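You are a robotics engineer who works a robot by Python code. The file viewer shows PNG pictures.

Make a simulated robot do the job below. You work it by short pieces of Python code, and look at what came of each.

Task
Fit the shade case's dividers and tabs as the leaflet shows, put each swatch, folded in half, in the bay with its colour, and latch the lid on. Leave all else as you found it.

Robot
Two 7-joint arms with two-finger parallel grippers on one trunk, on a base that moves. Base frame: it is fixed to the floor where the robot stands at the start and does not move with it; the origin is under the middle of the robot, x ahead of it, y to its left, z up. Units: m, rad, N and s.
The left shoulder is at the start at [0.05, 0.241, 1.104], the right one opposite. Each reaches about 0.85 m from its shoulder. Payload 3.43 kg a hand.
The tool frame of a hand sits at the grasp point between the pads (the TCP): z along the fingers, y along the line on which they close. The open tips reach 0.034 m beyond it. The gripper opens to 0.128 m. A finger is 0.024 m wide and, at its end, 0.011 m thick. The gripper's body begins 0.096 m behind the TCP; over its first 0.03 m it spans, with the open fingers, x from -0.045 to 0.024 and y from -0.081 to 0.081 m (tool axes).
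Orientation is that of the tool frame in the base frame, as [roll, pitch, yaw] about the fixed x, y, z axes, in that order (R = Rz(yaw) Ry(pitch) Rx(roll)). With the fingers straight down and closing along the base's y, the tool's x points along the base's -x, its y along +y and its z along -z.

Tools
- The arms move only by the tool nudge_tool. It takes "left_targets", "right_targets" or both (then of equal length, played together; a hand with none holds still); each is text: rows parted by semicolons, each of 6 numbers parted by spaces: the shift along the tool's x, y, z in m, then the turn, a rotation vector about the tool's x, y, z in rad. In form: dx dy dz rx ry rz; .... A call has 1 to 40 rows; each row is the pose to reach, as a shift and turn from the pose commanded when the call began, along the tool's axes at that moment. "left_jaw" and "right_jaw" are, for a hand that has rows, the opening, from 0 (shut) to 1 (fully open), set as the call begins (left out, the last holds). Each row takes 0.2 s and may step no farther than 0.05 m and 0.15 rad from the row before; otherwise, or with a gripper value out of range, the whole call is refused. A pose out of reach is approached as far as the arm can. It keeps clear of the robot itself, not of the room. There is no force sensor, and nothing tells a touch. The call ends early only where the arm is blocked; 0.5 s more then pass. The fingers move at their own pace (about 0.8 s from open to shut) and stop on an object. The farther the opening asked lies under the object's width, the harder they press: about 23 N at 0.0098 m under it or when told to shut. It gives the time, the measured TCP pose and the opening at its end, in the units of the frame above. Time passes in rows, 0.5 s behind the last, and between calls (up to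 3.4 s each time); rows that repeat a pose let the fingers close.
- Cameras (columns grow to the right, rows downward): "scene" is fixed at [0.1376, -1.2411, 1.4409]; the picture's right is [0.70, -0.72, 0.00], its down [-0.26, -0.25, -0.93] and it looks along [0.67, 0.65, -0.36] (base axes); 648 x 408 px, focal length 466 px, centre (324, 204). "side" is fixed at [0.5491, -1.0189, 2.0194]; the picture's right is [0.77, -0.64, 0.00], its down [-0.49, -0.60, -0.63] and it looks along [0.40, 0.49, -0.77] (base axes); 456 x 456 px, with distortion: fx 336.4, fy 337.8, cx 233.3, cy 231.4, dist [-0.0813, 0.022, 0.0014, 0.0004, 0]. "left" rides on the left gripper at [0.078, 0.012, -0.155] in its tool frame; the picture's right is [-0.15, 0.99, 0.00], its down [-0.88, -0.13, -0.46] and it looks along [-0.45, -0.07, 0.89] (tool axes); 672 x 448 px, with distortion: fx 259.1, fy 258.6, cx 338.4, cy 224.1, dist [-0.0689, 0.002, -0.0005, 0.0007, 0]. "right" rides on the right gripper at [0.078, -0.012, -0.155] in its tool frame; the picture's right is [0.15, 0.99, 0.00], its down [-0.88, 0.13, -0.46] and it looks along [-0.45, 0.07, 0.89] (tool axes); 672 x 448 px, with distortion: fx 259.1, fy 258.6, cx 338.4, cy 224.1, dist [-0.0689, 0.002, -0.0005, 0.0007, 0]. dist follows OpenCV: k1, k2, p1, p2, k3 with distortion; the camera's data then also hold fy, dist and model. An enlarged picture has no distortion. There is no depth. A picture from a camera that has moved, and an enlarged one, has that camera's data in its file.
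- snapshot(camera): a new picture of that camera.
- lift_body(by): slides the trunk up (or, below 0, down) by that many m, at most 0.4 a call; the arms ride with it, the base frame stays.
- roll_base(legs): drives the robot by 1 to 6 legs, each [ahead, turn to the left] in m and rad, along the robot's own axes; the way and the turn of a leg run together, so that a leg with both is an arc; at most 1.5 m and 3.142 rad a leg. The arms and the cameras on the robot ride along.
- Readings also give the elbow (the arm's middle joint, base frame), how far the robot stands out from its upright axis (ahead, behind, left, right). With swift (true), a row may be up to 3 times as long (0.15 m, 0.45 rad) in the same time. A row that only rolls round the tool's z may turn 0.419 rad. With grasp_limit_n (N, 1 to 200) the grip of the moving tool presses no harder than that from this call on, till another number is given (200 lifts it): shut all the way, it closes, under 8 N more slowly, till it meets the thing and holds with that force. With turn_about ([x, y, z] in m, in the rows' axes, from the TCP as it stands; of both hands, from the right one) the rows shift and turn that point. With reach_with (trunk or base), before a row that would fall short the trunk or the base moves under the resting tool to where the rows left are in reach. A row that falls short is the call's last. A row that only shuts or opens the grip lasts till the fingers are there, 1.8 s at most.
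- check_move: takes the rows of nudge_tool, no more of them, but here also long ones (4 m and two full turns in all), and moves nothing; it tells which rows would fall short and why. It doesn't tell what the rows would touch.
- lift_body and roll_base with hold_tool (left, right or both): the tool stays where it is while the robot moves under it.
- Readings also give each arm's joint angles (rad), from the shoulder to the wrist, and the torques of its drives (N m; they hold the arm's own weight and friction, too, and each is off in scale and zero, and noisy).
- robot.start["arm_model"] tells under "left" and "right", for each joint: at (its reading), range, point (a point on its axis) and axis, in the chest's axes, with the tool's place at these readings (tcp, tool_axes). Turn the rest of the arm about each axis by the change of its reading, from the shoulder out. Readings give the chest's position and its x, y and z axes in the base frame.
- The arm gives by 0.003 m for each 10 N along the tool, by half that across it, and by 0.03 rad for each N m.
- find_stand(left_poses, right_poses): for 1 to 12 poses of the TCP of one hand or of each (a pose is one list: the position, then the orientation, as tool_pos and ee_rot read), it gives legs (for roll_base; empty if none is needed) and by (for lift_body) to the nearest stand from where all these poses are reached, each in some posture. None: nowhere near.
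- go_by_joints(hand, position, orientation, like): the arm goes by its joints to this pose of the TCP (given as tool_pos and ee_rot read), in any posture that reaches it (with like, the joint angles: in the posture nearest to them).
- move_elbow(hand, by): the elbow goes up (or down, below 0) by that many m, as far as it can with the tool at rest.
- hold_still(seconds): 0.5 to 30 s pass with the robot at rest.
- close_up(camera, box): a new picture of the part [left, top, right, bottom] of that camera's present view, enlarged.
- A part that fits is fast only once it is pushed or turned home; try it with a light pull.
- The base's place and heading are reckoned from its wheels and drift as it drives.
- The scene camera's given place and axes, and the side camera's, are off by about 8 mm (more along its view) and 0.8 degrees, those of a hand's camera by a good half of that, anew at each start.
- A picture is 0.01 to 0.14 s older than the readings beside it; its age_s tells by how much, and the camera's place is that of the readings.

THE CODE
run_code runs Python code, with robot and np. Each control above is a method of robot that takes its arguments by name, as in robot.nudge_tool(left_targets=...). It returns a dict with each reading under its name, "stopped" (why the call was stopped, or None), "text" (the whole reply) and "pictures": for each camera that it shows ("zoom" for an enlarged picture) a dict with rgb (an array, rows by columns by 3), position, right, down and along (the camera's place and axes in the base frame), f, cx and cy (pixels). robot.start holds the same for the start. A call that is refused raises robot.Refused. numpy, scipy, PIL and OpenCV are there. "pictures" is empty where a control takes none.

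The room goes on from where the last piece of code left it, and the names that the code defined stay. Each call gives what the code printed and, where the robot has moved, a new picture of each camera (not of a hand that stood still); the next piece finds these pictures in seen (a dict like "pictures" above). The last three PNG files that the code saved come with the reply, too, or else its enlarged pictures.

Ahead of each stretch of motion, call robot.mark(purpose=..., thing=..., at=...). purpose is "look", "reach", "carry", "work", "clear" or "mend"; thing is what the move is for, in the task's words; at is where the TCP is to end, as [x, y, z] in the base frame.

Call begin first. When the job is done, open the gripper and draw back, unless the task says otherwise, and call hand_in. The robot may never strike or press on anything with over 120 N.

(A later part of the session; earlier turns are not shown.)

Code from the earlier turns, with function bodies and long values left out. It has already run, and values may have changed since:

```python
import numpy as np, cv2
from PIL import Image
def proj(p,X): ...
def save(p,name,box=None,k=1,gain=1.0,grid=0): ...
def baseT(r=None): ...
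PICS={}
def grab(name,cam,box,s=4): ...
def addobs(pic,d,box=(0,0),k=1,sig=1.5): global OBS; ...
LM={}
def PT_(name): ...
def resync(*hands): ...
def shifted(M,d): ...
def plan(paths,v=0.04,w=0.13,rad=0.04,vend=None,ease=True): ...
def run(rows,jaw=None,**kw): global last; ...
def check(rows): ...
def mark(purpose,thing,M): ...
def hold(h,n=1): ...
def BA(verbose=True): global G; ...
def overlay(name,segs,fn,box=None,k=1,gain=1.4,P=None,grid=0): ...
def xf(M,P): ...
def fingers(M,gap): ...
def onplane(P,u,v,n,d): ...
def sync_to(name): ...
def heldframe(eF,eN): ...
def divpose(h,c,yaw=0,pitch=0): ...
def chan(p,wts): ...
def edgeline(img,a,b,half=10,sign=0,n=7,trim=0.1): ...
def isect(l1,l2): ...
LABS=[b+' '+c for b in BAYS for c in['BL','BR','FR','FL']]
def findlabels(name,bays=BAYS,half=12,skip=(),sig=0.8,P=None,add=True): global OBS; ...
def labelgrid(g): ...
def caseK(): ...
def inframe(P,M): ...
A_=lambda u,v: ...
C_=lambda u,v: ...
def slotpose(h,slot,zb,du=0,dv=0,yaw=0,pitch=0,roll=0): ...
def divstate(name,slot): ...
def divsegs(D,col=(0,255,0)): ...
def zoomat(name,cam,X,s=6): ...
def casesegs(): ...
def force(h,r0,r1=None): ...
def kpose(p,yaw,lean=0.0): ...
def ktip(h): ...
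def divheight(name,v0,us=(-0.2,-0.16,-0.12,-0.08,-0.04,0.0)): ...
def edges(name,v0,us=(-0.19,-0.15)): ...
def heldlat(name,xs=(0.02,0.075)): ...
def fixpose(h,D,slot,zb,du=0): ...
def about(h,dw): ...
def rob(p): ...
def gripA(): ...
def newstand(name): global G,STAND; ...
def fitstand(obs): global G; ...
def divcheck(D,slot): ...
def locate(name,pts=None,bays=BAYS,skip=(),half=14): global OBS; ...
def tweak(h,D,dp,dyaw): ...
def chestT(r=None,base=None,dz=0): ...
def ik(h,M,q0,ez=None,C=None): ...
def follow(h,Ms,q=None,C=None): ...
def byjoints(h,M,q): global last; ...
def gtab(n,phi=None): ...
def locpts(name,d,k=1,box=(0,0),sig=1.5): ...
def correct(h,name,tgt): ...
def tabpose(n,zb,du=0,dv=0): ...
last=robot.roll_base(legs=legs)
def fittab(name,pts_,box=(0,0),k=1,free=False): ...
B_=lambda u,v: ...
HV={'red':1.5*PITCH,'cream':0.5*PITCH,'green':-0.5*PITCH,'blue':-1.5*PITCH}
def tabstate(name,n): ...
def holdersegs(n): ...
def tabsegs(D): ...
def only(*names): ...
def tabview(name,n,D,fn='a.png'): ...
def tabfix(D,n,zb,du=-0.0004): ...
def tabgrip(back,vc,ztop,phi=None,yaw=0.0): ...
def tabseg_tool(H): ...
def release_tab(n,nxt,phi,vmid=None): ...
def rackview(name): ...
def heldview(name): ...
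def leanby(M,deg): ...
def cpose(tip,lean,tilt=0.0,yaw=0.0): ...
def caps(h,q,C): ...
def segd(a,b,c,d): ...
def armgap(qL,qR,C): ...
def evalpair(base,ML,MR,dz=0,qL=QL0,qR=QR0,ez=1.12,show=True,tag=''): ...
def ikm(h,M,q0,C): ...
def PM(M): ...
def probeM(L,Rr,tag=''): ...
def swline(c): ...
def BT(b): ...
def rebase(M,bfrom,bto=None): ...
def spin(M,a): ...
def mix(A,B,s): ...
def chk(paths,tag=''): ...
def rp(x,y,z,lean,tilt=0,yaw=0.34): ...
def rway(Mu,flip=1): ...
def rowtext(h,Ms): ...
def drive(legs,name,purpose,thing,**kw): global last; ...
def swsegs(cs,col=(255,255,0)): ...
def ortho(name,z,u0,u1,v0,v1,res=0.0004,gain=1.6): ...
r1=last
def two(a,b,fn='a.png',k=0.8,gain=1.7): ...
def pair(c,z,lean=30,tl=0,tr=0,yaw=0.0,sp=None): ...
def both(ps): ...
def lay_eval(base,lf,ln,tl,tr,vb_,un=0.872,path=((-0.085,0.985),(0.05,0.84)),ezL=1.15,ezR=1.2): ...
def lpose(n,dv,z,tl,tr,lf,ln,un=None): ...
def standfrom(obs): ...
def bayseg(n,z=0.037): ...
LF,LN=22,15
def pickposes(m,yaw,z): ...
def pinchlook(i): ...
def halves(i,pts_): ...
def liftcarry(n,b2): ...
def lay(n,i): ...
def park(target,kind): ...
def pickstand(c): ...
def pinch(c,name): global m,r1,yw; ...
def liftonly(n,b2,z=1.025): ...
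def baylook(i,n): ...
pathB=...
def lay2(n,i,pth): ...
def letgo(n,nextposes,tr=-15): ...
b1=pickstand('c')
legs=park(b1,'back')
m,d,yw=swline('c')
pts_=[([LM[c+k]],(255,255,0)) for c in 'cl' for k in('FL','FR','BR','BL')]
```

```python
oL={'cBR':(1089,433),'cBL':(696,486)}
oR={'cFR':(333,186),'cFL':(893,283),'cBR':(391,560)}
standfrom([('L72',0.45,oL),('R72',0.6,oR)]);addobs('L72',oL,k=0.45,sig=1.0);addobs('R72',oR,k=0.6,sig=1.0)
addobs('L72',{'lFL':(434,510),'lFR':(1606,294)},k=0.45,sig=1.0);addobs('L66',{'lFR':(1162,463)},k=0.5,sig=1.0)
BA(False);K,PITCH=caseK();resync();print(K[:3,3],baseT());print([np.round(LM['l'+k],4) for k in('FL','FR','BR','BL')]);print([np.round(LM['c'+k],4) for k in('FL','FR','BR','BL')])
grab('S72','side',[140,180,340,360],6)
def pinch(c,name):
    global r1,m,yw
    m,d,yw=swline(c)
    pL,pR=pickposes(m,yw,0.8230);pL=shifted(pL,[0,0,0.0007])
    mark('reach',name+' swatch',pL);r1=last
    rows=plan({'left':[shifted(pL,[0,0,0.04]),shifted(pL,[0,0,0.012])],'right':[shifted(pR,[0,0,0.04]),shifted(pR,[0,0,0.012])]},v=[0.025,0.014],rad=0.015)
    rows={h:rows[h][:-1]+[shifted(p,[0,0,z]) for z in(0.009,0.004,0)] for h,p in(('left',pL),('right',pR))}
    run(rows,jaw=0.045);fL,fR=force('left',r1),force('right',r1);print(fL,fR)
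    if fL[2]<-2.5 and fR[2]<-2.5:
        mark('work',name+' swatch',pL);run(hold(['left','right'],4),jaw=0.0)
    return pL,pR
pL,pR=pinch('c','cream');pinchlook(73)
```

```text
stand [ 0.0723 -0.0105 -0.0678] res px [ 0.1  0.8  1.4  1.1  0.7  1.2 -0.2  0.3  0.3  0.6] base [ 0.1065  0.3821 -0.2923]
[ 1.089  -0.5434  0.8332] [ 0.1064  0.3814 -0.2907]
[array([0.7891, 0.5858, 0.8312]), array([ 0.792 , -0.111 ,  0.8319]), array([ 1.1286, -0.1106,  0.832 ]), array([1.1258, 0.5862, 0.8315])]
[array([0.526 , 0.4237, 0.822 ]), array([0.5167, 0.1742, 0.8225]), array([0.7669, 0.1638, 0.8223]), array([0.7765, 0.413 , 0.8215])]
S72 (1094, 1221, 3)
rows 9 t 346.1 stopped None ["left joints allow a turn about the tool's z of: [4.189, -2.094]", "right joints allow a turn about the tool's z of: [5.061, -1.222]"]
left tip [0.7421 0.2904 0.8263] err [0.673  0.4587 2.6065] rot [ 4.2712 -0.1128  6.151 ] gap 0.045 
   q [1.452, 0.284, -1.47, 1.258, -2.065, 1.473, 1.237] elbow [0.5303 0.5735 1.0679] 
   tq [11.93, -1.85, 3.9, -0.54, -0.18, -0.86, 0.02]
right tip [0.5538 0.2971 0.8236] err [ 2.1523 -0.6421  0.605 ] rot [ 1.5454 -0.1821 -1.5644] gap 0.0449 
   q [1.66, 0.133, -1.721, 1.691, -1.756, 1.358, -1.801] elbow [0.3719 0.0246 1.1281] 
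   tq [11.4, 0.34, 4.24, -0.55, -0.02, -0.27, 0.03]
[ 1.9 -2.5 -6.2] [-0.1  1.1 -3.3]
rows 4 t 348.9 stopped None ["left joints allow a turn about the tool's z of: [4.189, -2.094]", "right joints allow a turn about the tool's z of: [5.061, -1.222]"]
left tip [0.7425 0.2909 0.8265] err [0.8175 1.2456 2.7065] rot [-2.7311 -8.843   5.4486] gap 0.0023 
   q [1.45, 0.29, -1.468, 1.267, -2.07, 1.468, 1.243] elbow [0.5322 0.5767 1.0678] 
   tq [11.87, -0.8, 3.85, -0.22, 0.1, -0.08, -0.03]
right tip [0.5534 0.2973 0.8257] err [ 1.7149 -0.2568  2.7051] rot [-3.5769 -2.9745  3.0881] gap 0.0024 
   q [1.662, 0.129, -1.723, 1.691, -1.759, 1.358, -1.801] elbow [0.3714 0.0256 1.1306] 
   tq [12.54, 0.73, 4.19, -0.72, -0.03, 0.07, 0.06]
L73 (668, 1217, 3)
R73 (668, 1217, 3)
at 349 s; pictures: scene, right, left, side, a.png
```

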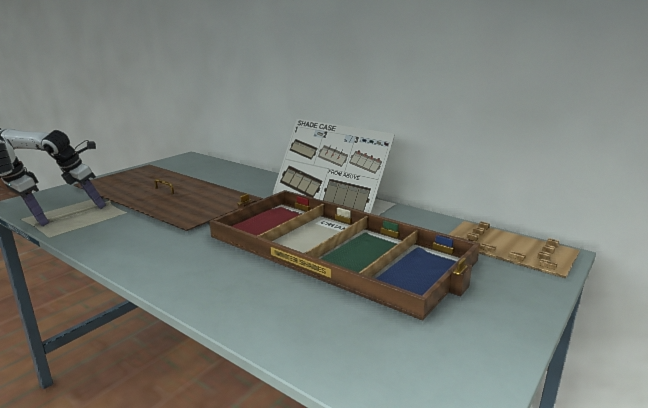

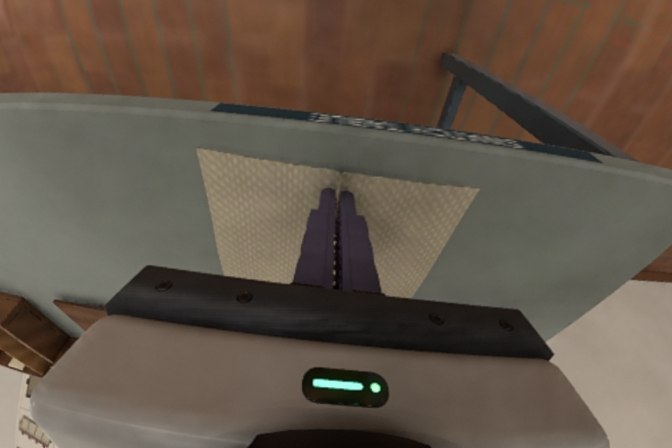

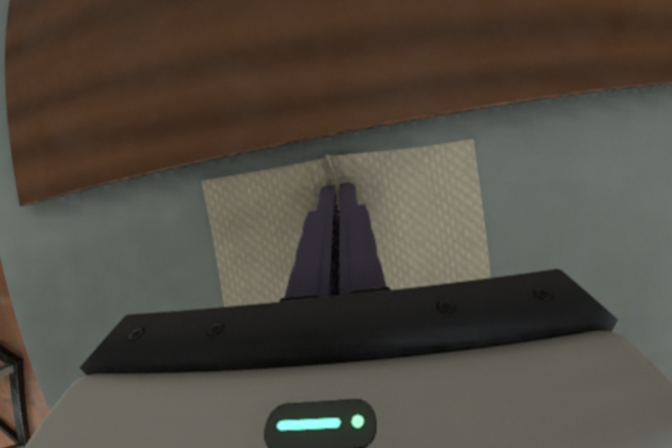

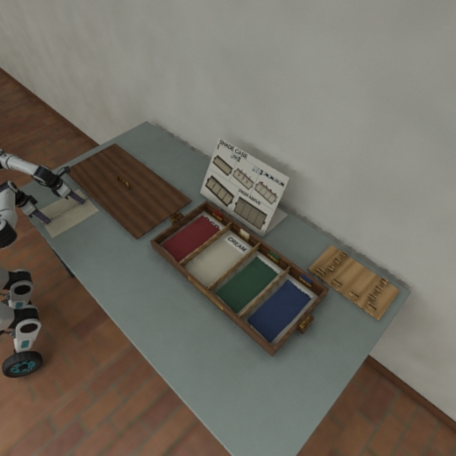

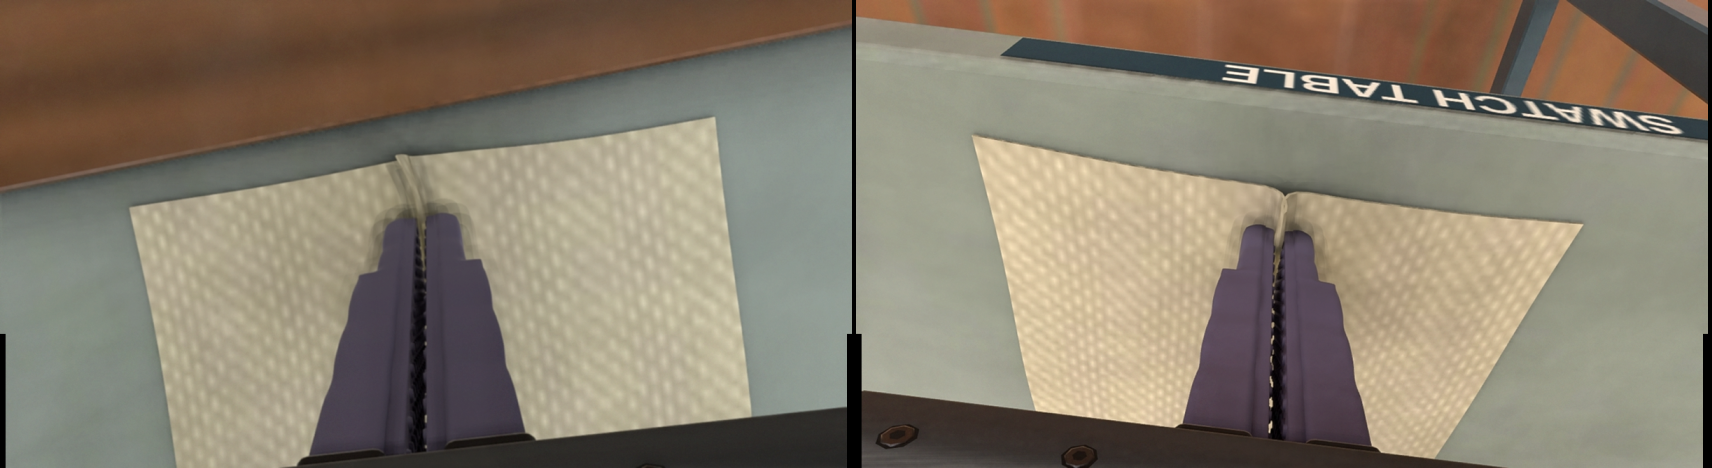

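```python
b2=np.array([0.313,K[1,3]+HV['cream']+0.036,-0.30]);legs=park(b2+[0,0.015,0],'fwd')
rows,ok=liftonly('cream',b2,1.015)
if ok:
    mark('work','cream swatch',rows['left'][-1]);run(rows)
    drive(legs,'C1','carry','cream swatch');baylook(74,'cream')
```

```text
[[0.05, -1.2057], [0.6361, 0.0], [0.14, 1.1964], [0.05, 0.0]] [ 0.313 -0.407 -0.3  ]
 every row is in reach
rows 13 t 352.4 stopped None ["left joints allow a turn about the tool's z of: [4.014, -1.92]", "right joints allow a turn about the tool's z of: [5.061, -0.873]"]
left tip [0.7629 0.2909 1.0123] err [ 1.4956  1.0431 -2.7225] rot [2.136  0.8483 4.0736] gap 0.0023 
   q [1.731, 0.258, -1.292, 1.08, -1.878, 1.655, 1.054] elbow [0.527  0.5637 1.1607] 
   tq [14.62, -0.05, 4.55, -0.75, -0.35, -0.66, -0.06]
right tip [0.5726 0.2988 1.0145] err [ 1.0084  1.181  -0.4965] rot [-2.4929 -0.0168  4.3522] gap 0.0024 
   q [1.939, 0.082, -1.464, 1.447, -1.461, 1.637, -2.012] elbow [0.358  0.0425 1.2198] 
   tq [13.71, 2.19, 5.56, -2.08, -0.11, -0.09, 0.07]
t 363.2 None []
aimed [ 0.313 -0.407 -0.3  ] odometry [ 0.304 -0.417 -0.336]
left tip [ 0.9548 -0.5396  1.0125] err [0. 0. 0.] rot [0. 0. 0.] gap 0.0023 
   q [1.73, 0.265, -1.29, 1.094, -1.88, 1.653, 1.063] elbow [ 0.7308 -0.2532  1.1579] 
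   tq [15.02, -0.75, 4.66, -0.53, -0.43, -0.59, 0.06]
right tip [ 0.7652 -0.5246  1.0149] err [0. 0. 0.] rot [0. 0. 0.] gap 0.0024 
   q [1.939, 0.082, -1.464, 1.443, -1.461, 1.639, -2.016] elbow [ 0.5389 -0.7657  1.217 ] 
   tq [13.41, 2.37, 4.73, -2.11, -0.28, -0.02, -0.02]
L74 (1230, 2401, 3)
R74 (864, 1606, 3)
at 365 s; pictures: scene, right, left, side, a.png, b.png
```

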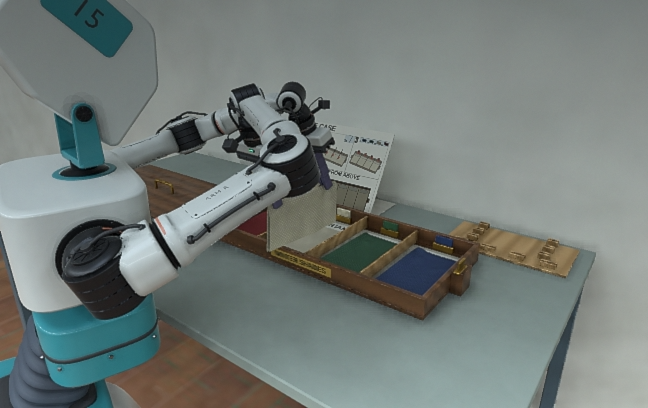

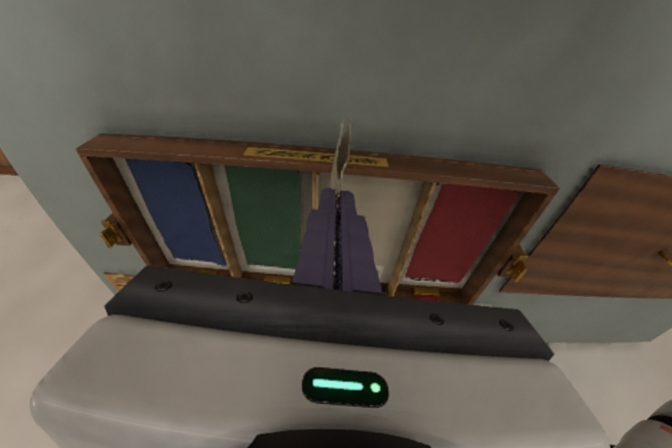

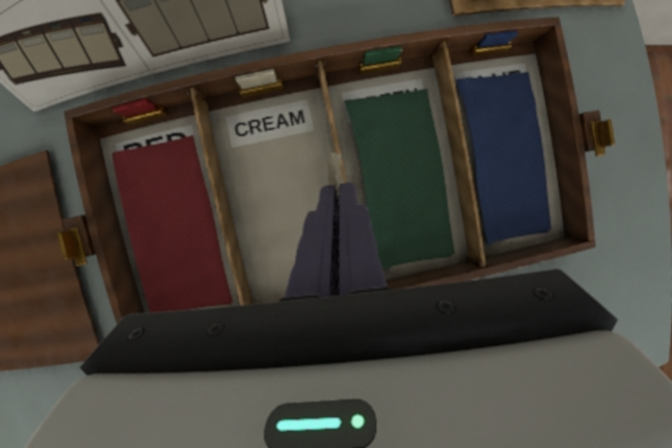

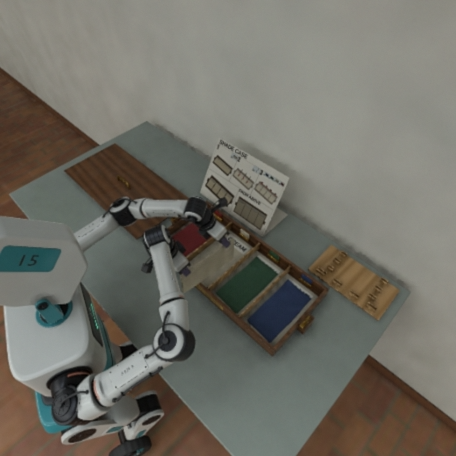

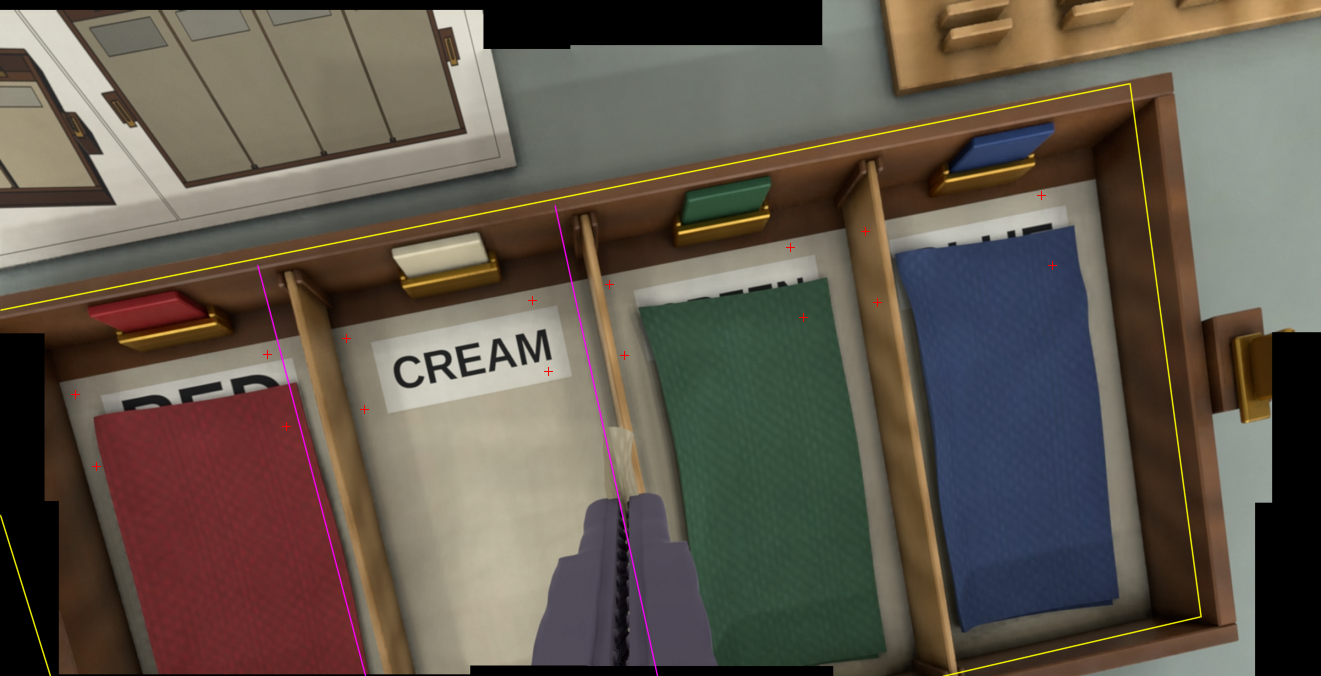

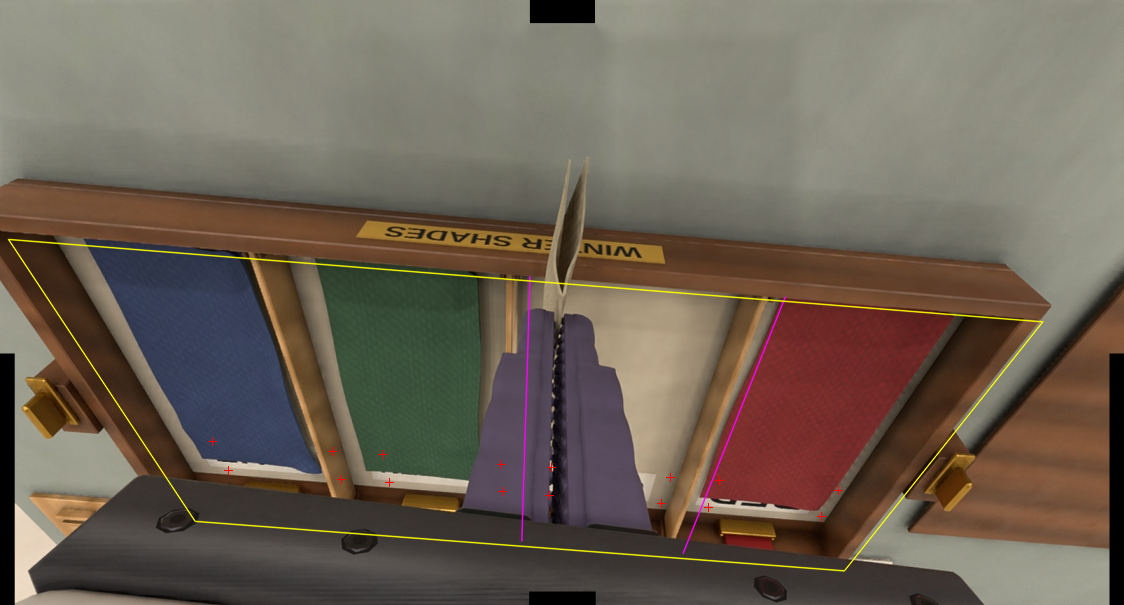

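```python
standfrom([('L74',0.55,{'CREAM BL':(372,342),'CREAM BR':(557,307),'CREAM FL':(388,412),'CREAM FR':(571,376),'RED BL':(101,395),'RED BR':(293,358),'GREEN BL':(634,291),'GREEN BR':(815,255),'BLUE BR':(1066,206)})])
ex=[([LM[q]],(255,0,0)) for q in LABS]+bayseg('cream');overlay('R74',ex,'b.png',k=0.7,gain=1.5)
n='cream'
print(baseT()[1]-K[1,3]-HV[n],ktip('left')-[0,HV[n],0],ktip('right')-[0,HV[n],0])
grab('L75','left',[0,0,672,320],5)
pathC=[(-0.070,0.176,20,0),(-0.072,0.150,20,-1),(-0.070,0.116,19,-2),(-0.050,0.101,18,-4),(-0.02,0.075,15,-6),(0.015,0.043,12,-10),(0.037,0.022,11,-12),(0.048,0.013,10,-13)]
ps=[lpose(n,*p,LF,LN) for p in pathC]
rows=plan(both(ps),v=[0.022]+[0.014]*7,w=0.06,rad=[0.02]+[0.012]*6)
up=[lpose(n,0.050,0.03,10,-14,LF,LN),lpose(n,0.045,0.082,5,-15,LF,LN)]
chk({h:rows[h]+[u_[i] for u_ in up] for i,h in enumerate(['left','right'])})
for a,b in list(zip(follow('left',rows['left']),follow('right',rows['right'])))[::3]: print(np.round(a[0],2),round(a[2],1),np.round(b[0],2),round(b[2],1))
```

```text
stand [ 0.0238 -0.016  -0.0563] res px [-0.3  0.   0.2 -0.6  0.1  0.6  0.7  0.2 -0.1  0.  -0.2 -0.2 -0.  -0.2  0.   0.1 -0.4  0.1] base [ 0.3095 -0.41   -0.3258]
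0.04829047929791236 [-0.1274 -0.0672  0.1793] [-0.3171 -0.0533  0.1816]
L75 (2218, 4641, 3)
 every row is in reach
[ 1.73  0.25 -1.29  1.06 -1.88  1.63  1.05] 0.0 [ 1.93  0.1  -1.47  1.44 -1.46  1.64 -2.04] 0.0
[ 1.71  0.21 -1.24  0.8  -1.87  1.48  0.91] 0.0 [ 1.9   0.01 -1.49  1.16 -1.5   1.61 -2.28] 0.0
[ 1.68  0.15 -1.21  0.57 -1.85  1.35  0.79] 0.0 [ 1.85 -0.05 -1.51  0.97 -1.52  1.55 -2.43] 0.0
[ 1.6   0.2  -1.23  0.66 -1.87  1.31  0.84] 0.0 [ 1.78 -0.02 -1.54  1.04 -1.55  1.48 -2.39] 0.0
[ 1.55  0.3  -1.26  0.8  -1.89  1.31  0.86] 0.0 [ 1.73 -0.06 -1.55  1.05 -1.57  1.41 -2.34] 0.0
[ 1.51  0.37 -1.28  0.88 -1.92  1.31  0.87] 0.0 [ 1.67 -0.1  -1.56  1.04 -1.59  1.34 -2.3 ] 0.0
[ 1.46  0.45 -1.3   0.96 -1.93  1.29  0.86] 0.0 [ 1.61 -0.15 -1.57  1.01 -1.61  1.27 -2.28] 0.0
[ 1.43  0.49 -1.31  0.99 -1.95  1.28  0.86] 0.0 [ 1.57 -0.18 -1.58  0.99 -1.62  1.22 -2.27] 0.0
at 365 s; pictures: scene, side, b.png
```

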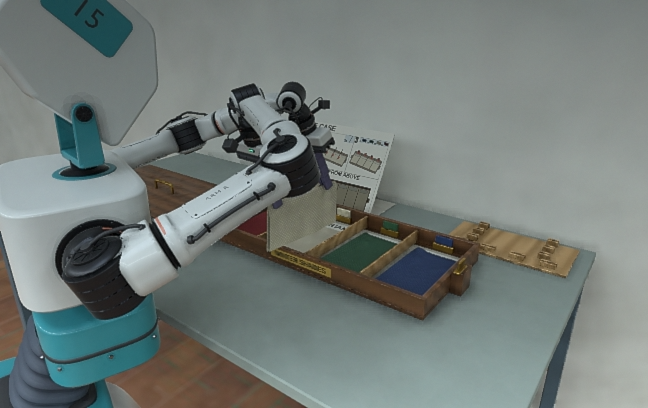

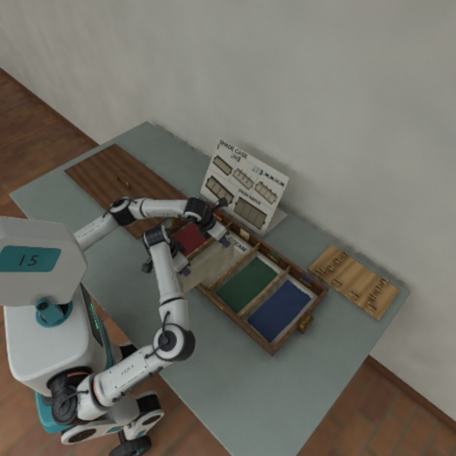

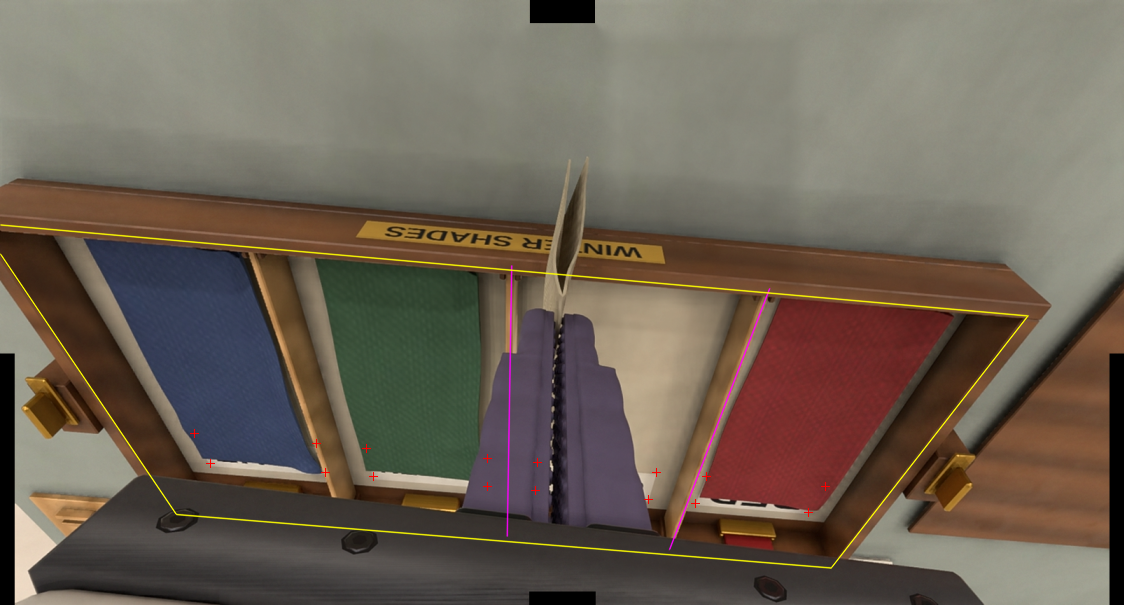

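```python
pathC=[(-0.072,0.176,20,0),(-0.075,0.150,20,0),(-0.074,0.118,19,0),(-0.052,0.102,18,-2),(-0.02,0.076,15,-5),(0.016,0.044,12,-9),(0.038,0.023,11,-12),(0.049,0.013,10,-13)]
lay2('cream',76,pathC)
grab('C76','scene',[250,180,380,280],6);save(PICS['C76'],'b.png',gain=1.3)
```

```text
22 rows: every row is in reach
rows 22 t 369.6 stopped None ["left joints allow a turn about the tool's z of: [3.84, -2.269]", "right joints allow a turn about the tool's z of: [5.236, -0.698]"]
left tip [ 1.065  -0.4093  0.8446] err [ 0.7903  0.1504 -1.5669] rot [ 0.9659  3.9213 -4.6556] gap 0.0023 
   q [1.435, 0.504, -1.316, 0.988, -1.932, 1.276, 0.84] elbow [ 0.741  -0.1676  1.0675] 
   tq [16.02, -0.04, 4.55, 0.46, -0.25, -0.59, 0.03]
right tip [ 0.8764 -0.4116  0.8469] err [ 1.9553 -1.5131  0.6787] rot [ 3.727  -2.2801 -2.2998] gap 0.0024 
   q [1.566, -0.209, -1.573, 0.942, -1.618, 1.222, -2.281] elbow [ 0.5885 -0.6761  1.1025] 
   tq [14.46, 0.67, 3.98, -0.11, 0.05, -0.09, -0.04]
L76 (702, 1223, 3)
R76 (707, 1239, 3)
C76 (600, 780, 3)
at 370 s; pictures: scene, right, left, side, a.png, b.png
```

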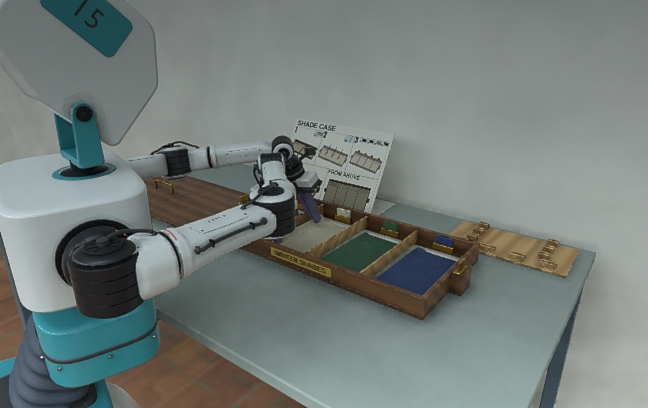

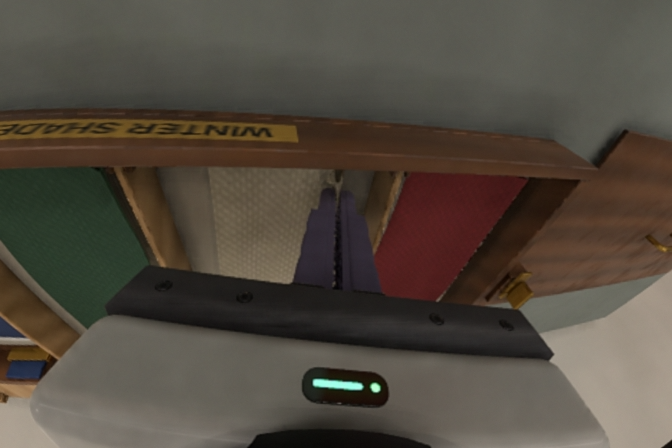

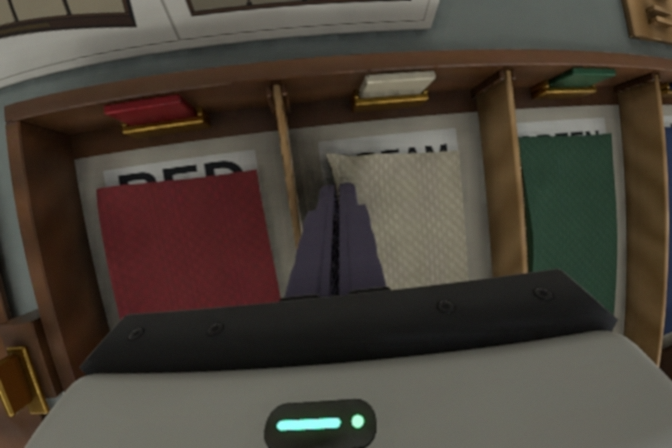

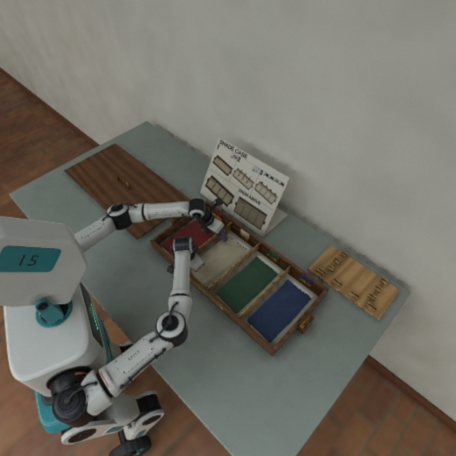

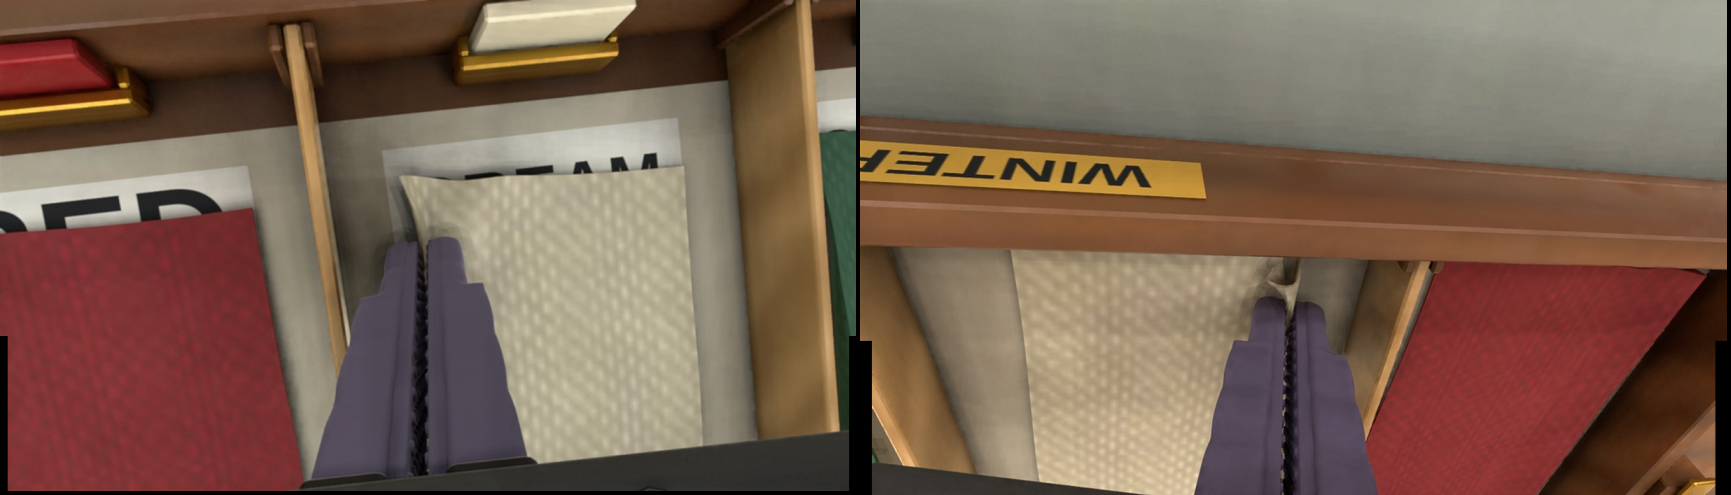

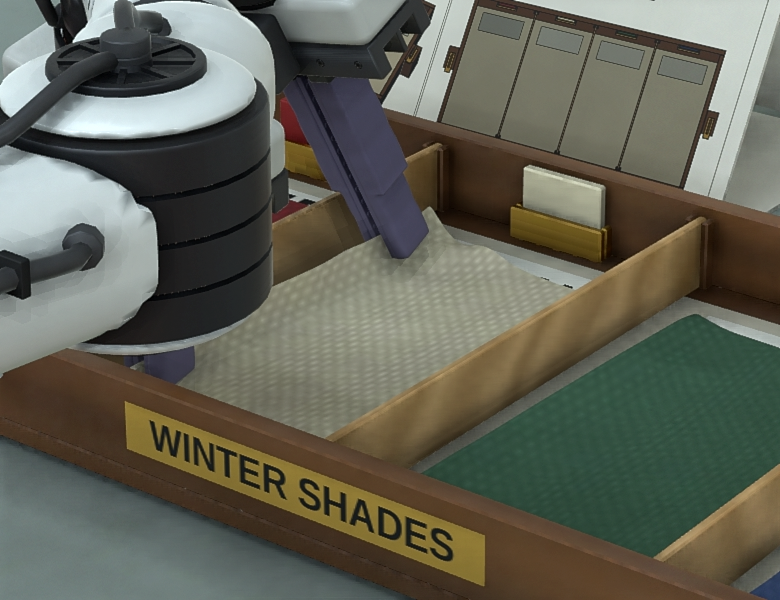

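```python
n='cream'
up=[lpose(n,0.054,0.03,10,-14,LF,LN),lpose(n,0.046,0.085,5,-15,LF,LN)]
rows=plan(both(up),v=[0.011,0.022],w=0.08,rad=0.008);r=check(rows);assert 'every row' in r['text']
mark('clear','cream swatch',up[-1][0])
run(hold(['left','right']),jaw=0.016);run(rows)
grab('L77','left',[200,60,530,300],4);grab('R77','right',[150,60,480,300],4);two('L77','R77',k=0.62,gain=1.6)
grab('S77','side',[180,215,270,305],6);save(PICS['S77'],'b.png',gain=1.4,k=1.6)
```

```text
7 rows: every row is in reach
rows 1 t 370.4 stopped None ["left joints allow a turn about the tool's z of: [3.84, -2.269]", "right joints allow a turn about the tool's z of: [5.236, -0.698]"]
left tip [ 1.0651 -0.4089  0.8446] err [ 0.8587  0.5445 -1.5669] rot [ 0.962   3.9222 -2.6556] gap 0.0161 
   q [1.435, 0.506, -1.316, 0.99, -1.932, 1.276, 0.841] elbow [ 0.741  -0.1676  1.0675] 
   tq [15.86, -0.93, 4.81, 0.2, -0.16, -0.66, -0.01]
right tip [ 0.8754 -0.4112  0.8463] err [ 1.2525 -0.8837  0.1787] rot [-2.5228  7.0936 -3.0589] gap 0.0162 
   q [1.566, -0.216, -1.573, 0.929, -1.614, 1.23, -2.288] elbow [ 0.5886 -0.6721  1.1035] 
   tq [15.31, 0.79, 4.66, -0.25, 0.02, -0.36, 0.09]
rows 7 t 372.3 stopped None ["left joints allow a turn about the tool's z of: [3.84, -2.269]", "right joints allow a turn about the tool's z of: [5.236, -0.698]"]
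left tip [ 1.0653 -0.4113  0.9177] err [ 0.9304  0.9767 -0.5259] rot [1.3215 1.4907 3.2526] gap 0.0161 
   q [1.583, 0.417, -1.328, 0.894, -1.934, 1.442, 0.806] elbow [ 0.7411 -0.1967  1.1136] 
   tq [15.76, -0.83, 4.29, -0.05, -0.25, -0.63, 0.0]
right tip [ 0.8759 -0.4126  0.9188] err [1.3172 0.7784 0.556 ] rot [-5.1138 -3.9956 -1.5327] gap 0.0162 
   q [1.674, -0.192, -1.487, 0.939, -1.546, 1.312, -2.299] elbow [ 0.5841 -0.6822  1.1357] 
   tq [15.57, 1.29, 4.84, 0.0, 0.08, -0.22, 0.11]
L77 (1028, 1428, 3)
R77 (1029, 1428, 3)
S77 (542, 542, 3)
at 372 s; pictures: scene, right, left, side, a.png, b.png
```

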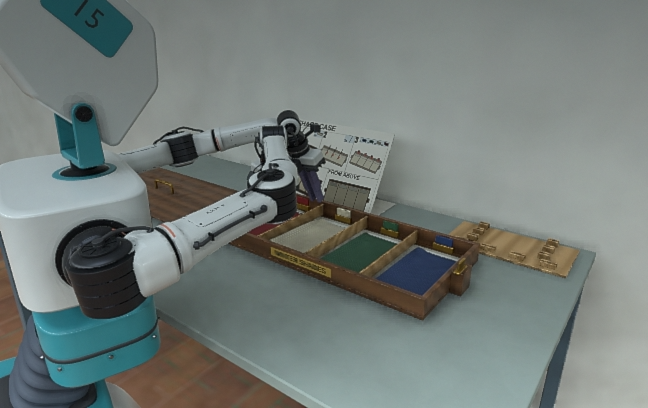

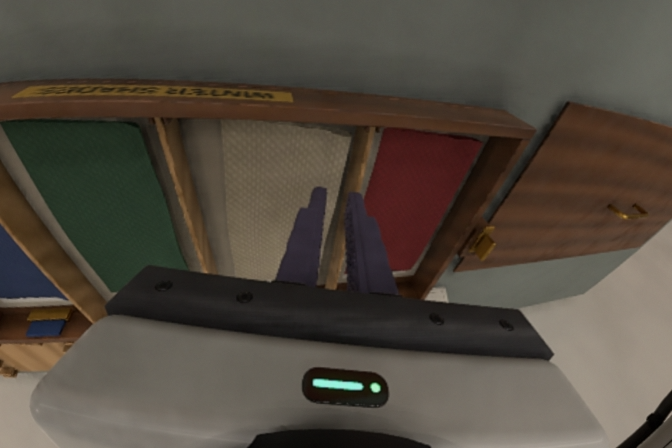

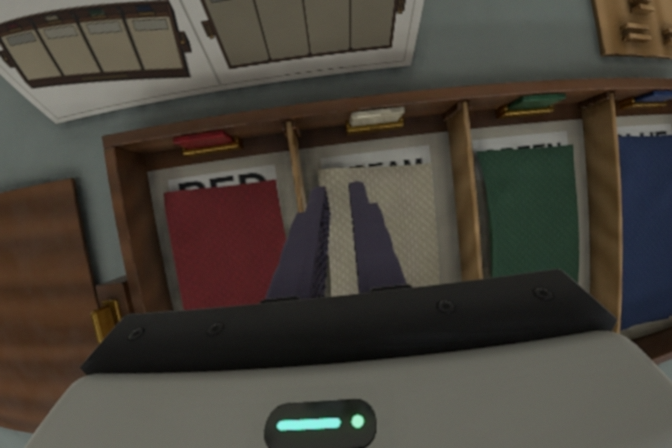

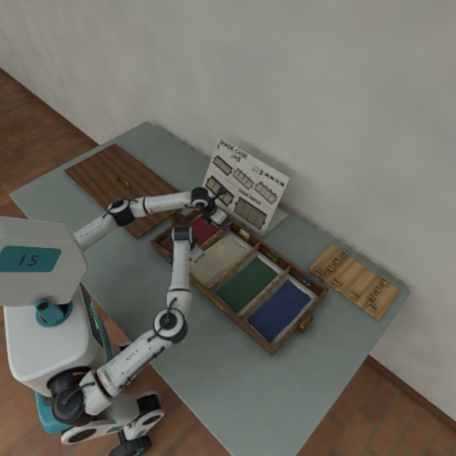

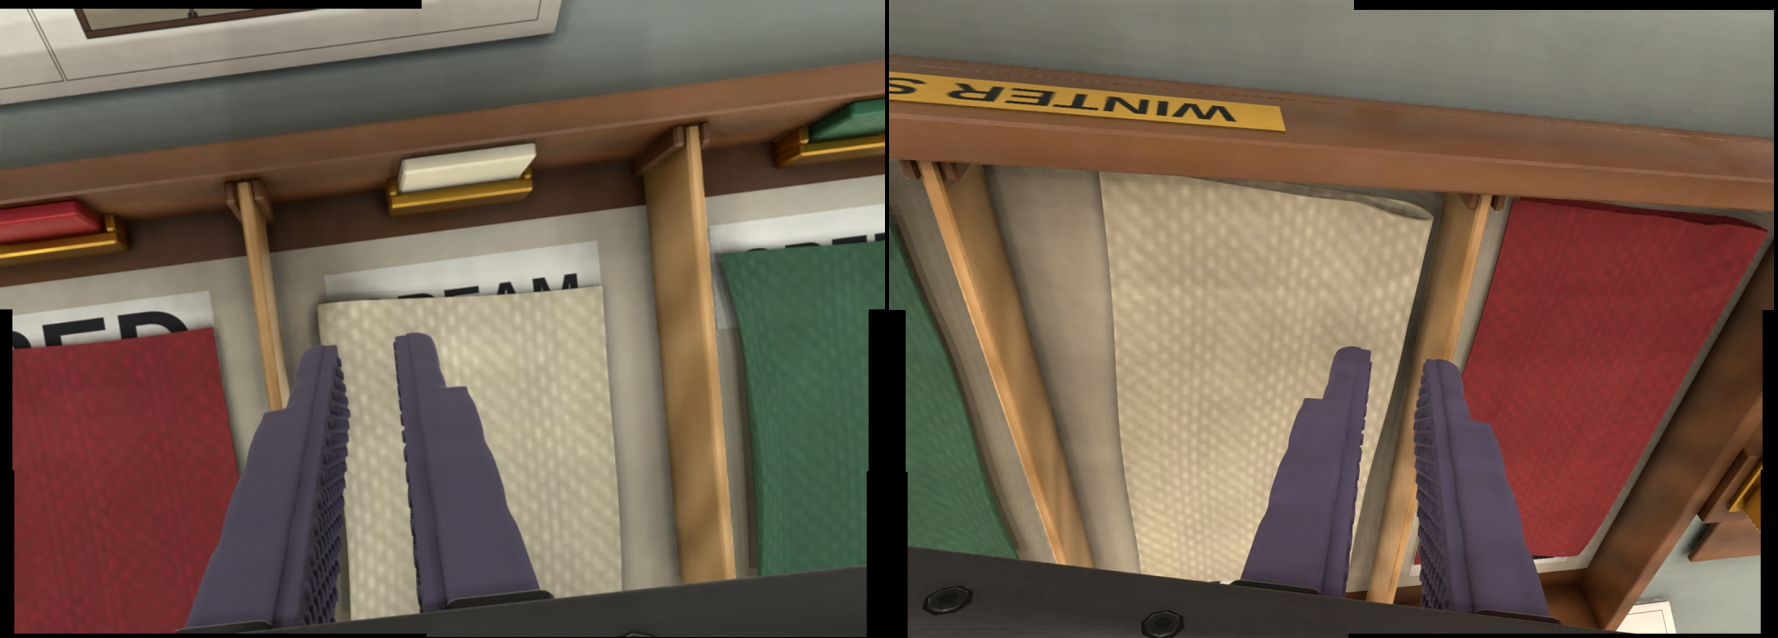

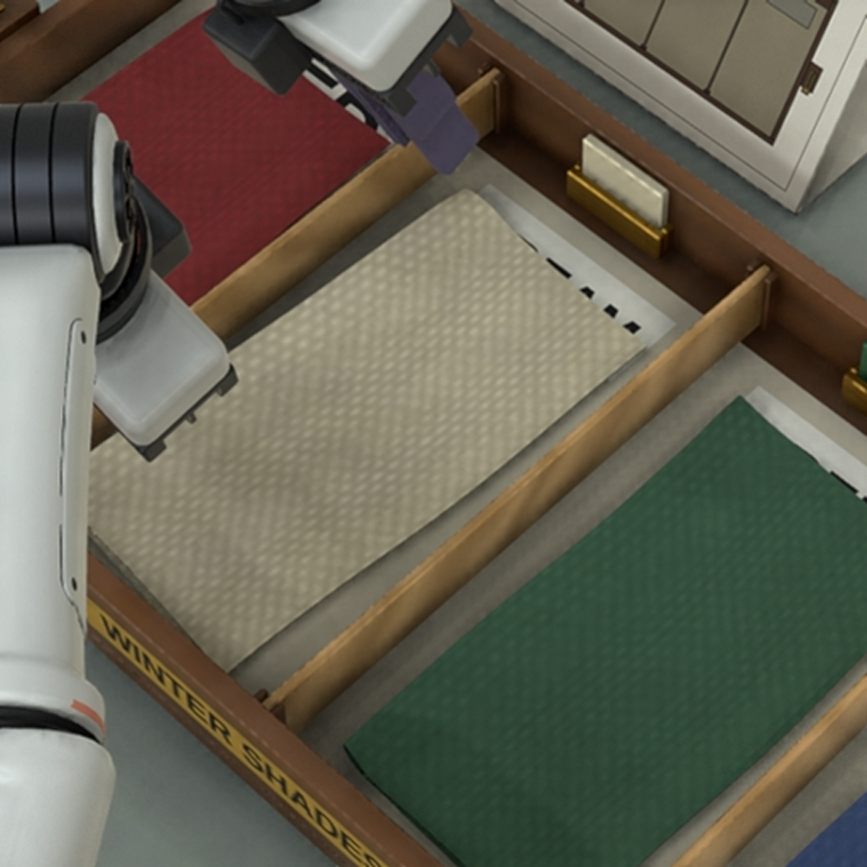

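```python
def crop(name,X,half,k,gain=1.5,segs=()):
    uv=proj(PT_(name),X)[0];box=[int(uv[0]-half),int(uv[1]-half),int(uv[0]+half),int(uv[1]+half)]
    box[0]=max(box[0],0);box[1]=max(box[1],0)
    im=overlay(name,list(segs),None,box=box,k=k,gain=gain);out=np.zeros((int(2*half*k),int(2*half*k),3),np.uint8);h=min(im.shape[0],out.shape[0]);w=min(im.shape[1],out.shape[1]);out[:h,:w]=im[:h,:w]
    cv2.putText(out,name,(4,16),0,0.55,(255,255,0),1);CROP[name]=(box,k);return out
CROP={}
XR=[0.98,-0.909,0.885];XL=[0.98,-0.178,0.885]
r1_=np.hstack([crop('ClatR',XR,100,2.5),crop('SlatR',XR,100,2.5),crop('L71',XR,250,1.0)])
r2_=np.hstack([crop('ClatL',XL,100,2.5),crop('SlatL',XL,100,2.5),crop('L65',XL,250,1.0)])
Image.fromarray(np.vstack([r1_,r2_])).save('a.png')
XH=[0.961,0.238,0.85]
r1_=np.hstack([crop('Chan',XH,100,2.5),crop('Shan',XH,100,2.5),crop('L66',XH,400,0.625)])
zoomat('Clid','scene',[0.792,-0.111,0.83])
r2_=np.hstack([crop('Clid',[0.792,-0.111,0.83],100,2.5),crop('R64',[0.792,-0.111,0.83],100,2.5),crop('L60',[0.792,-0.111,0.83],100,2.5)])
Image.fromarray(np.vstack([r1_,r2_])).save('b.png')
```

```text
at 372 s; pictures: a.png, b.png
```

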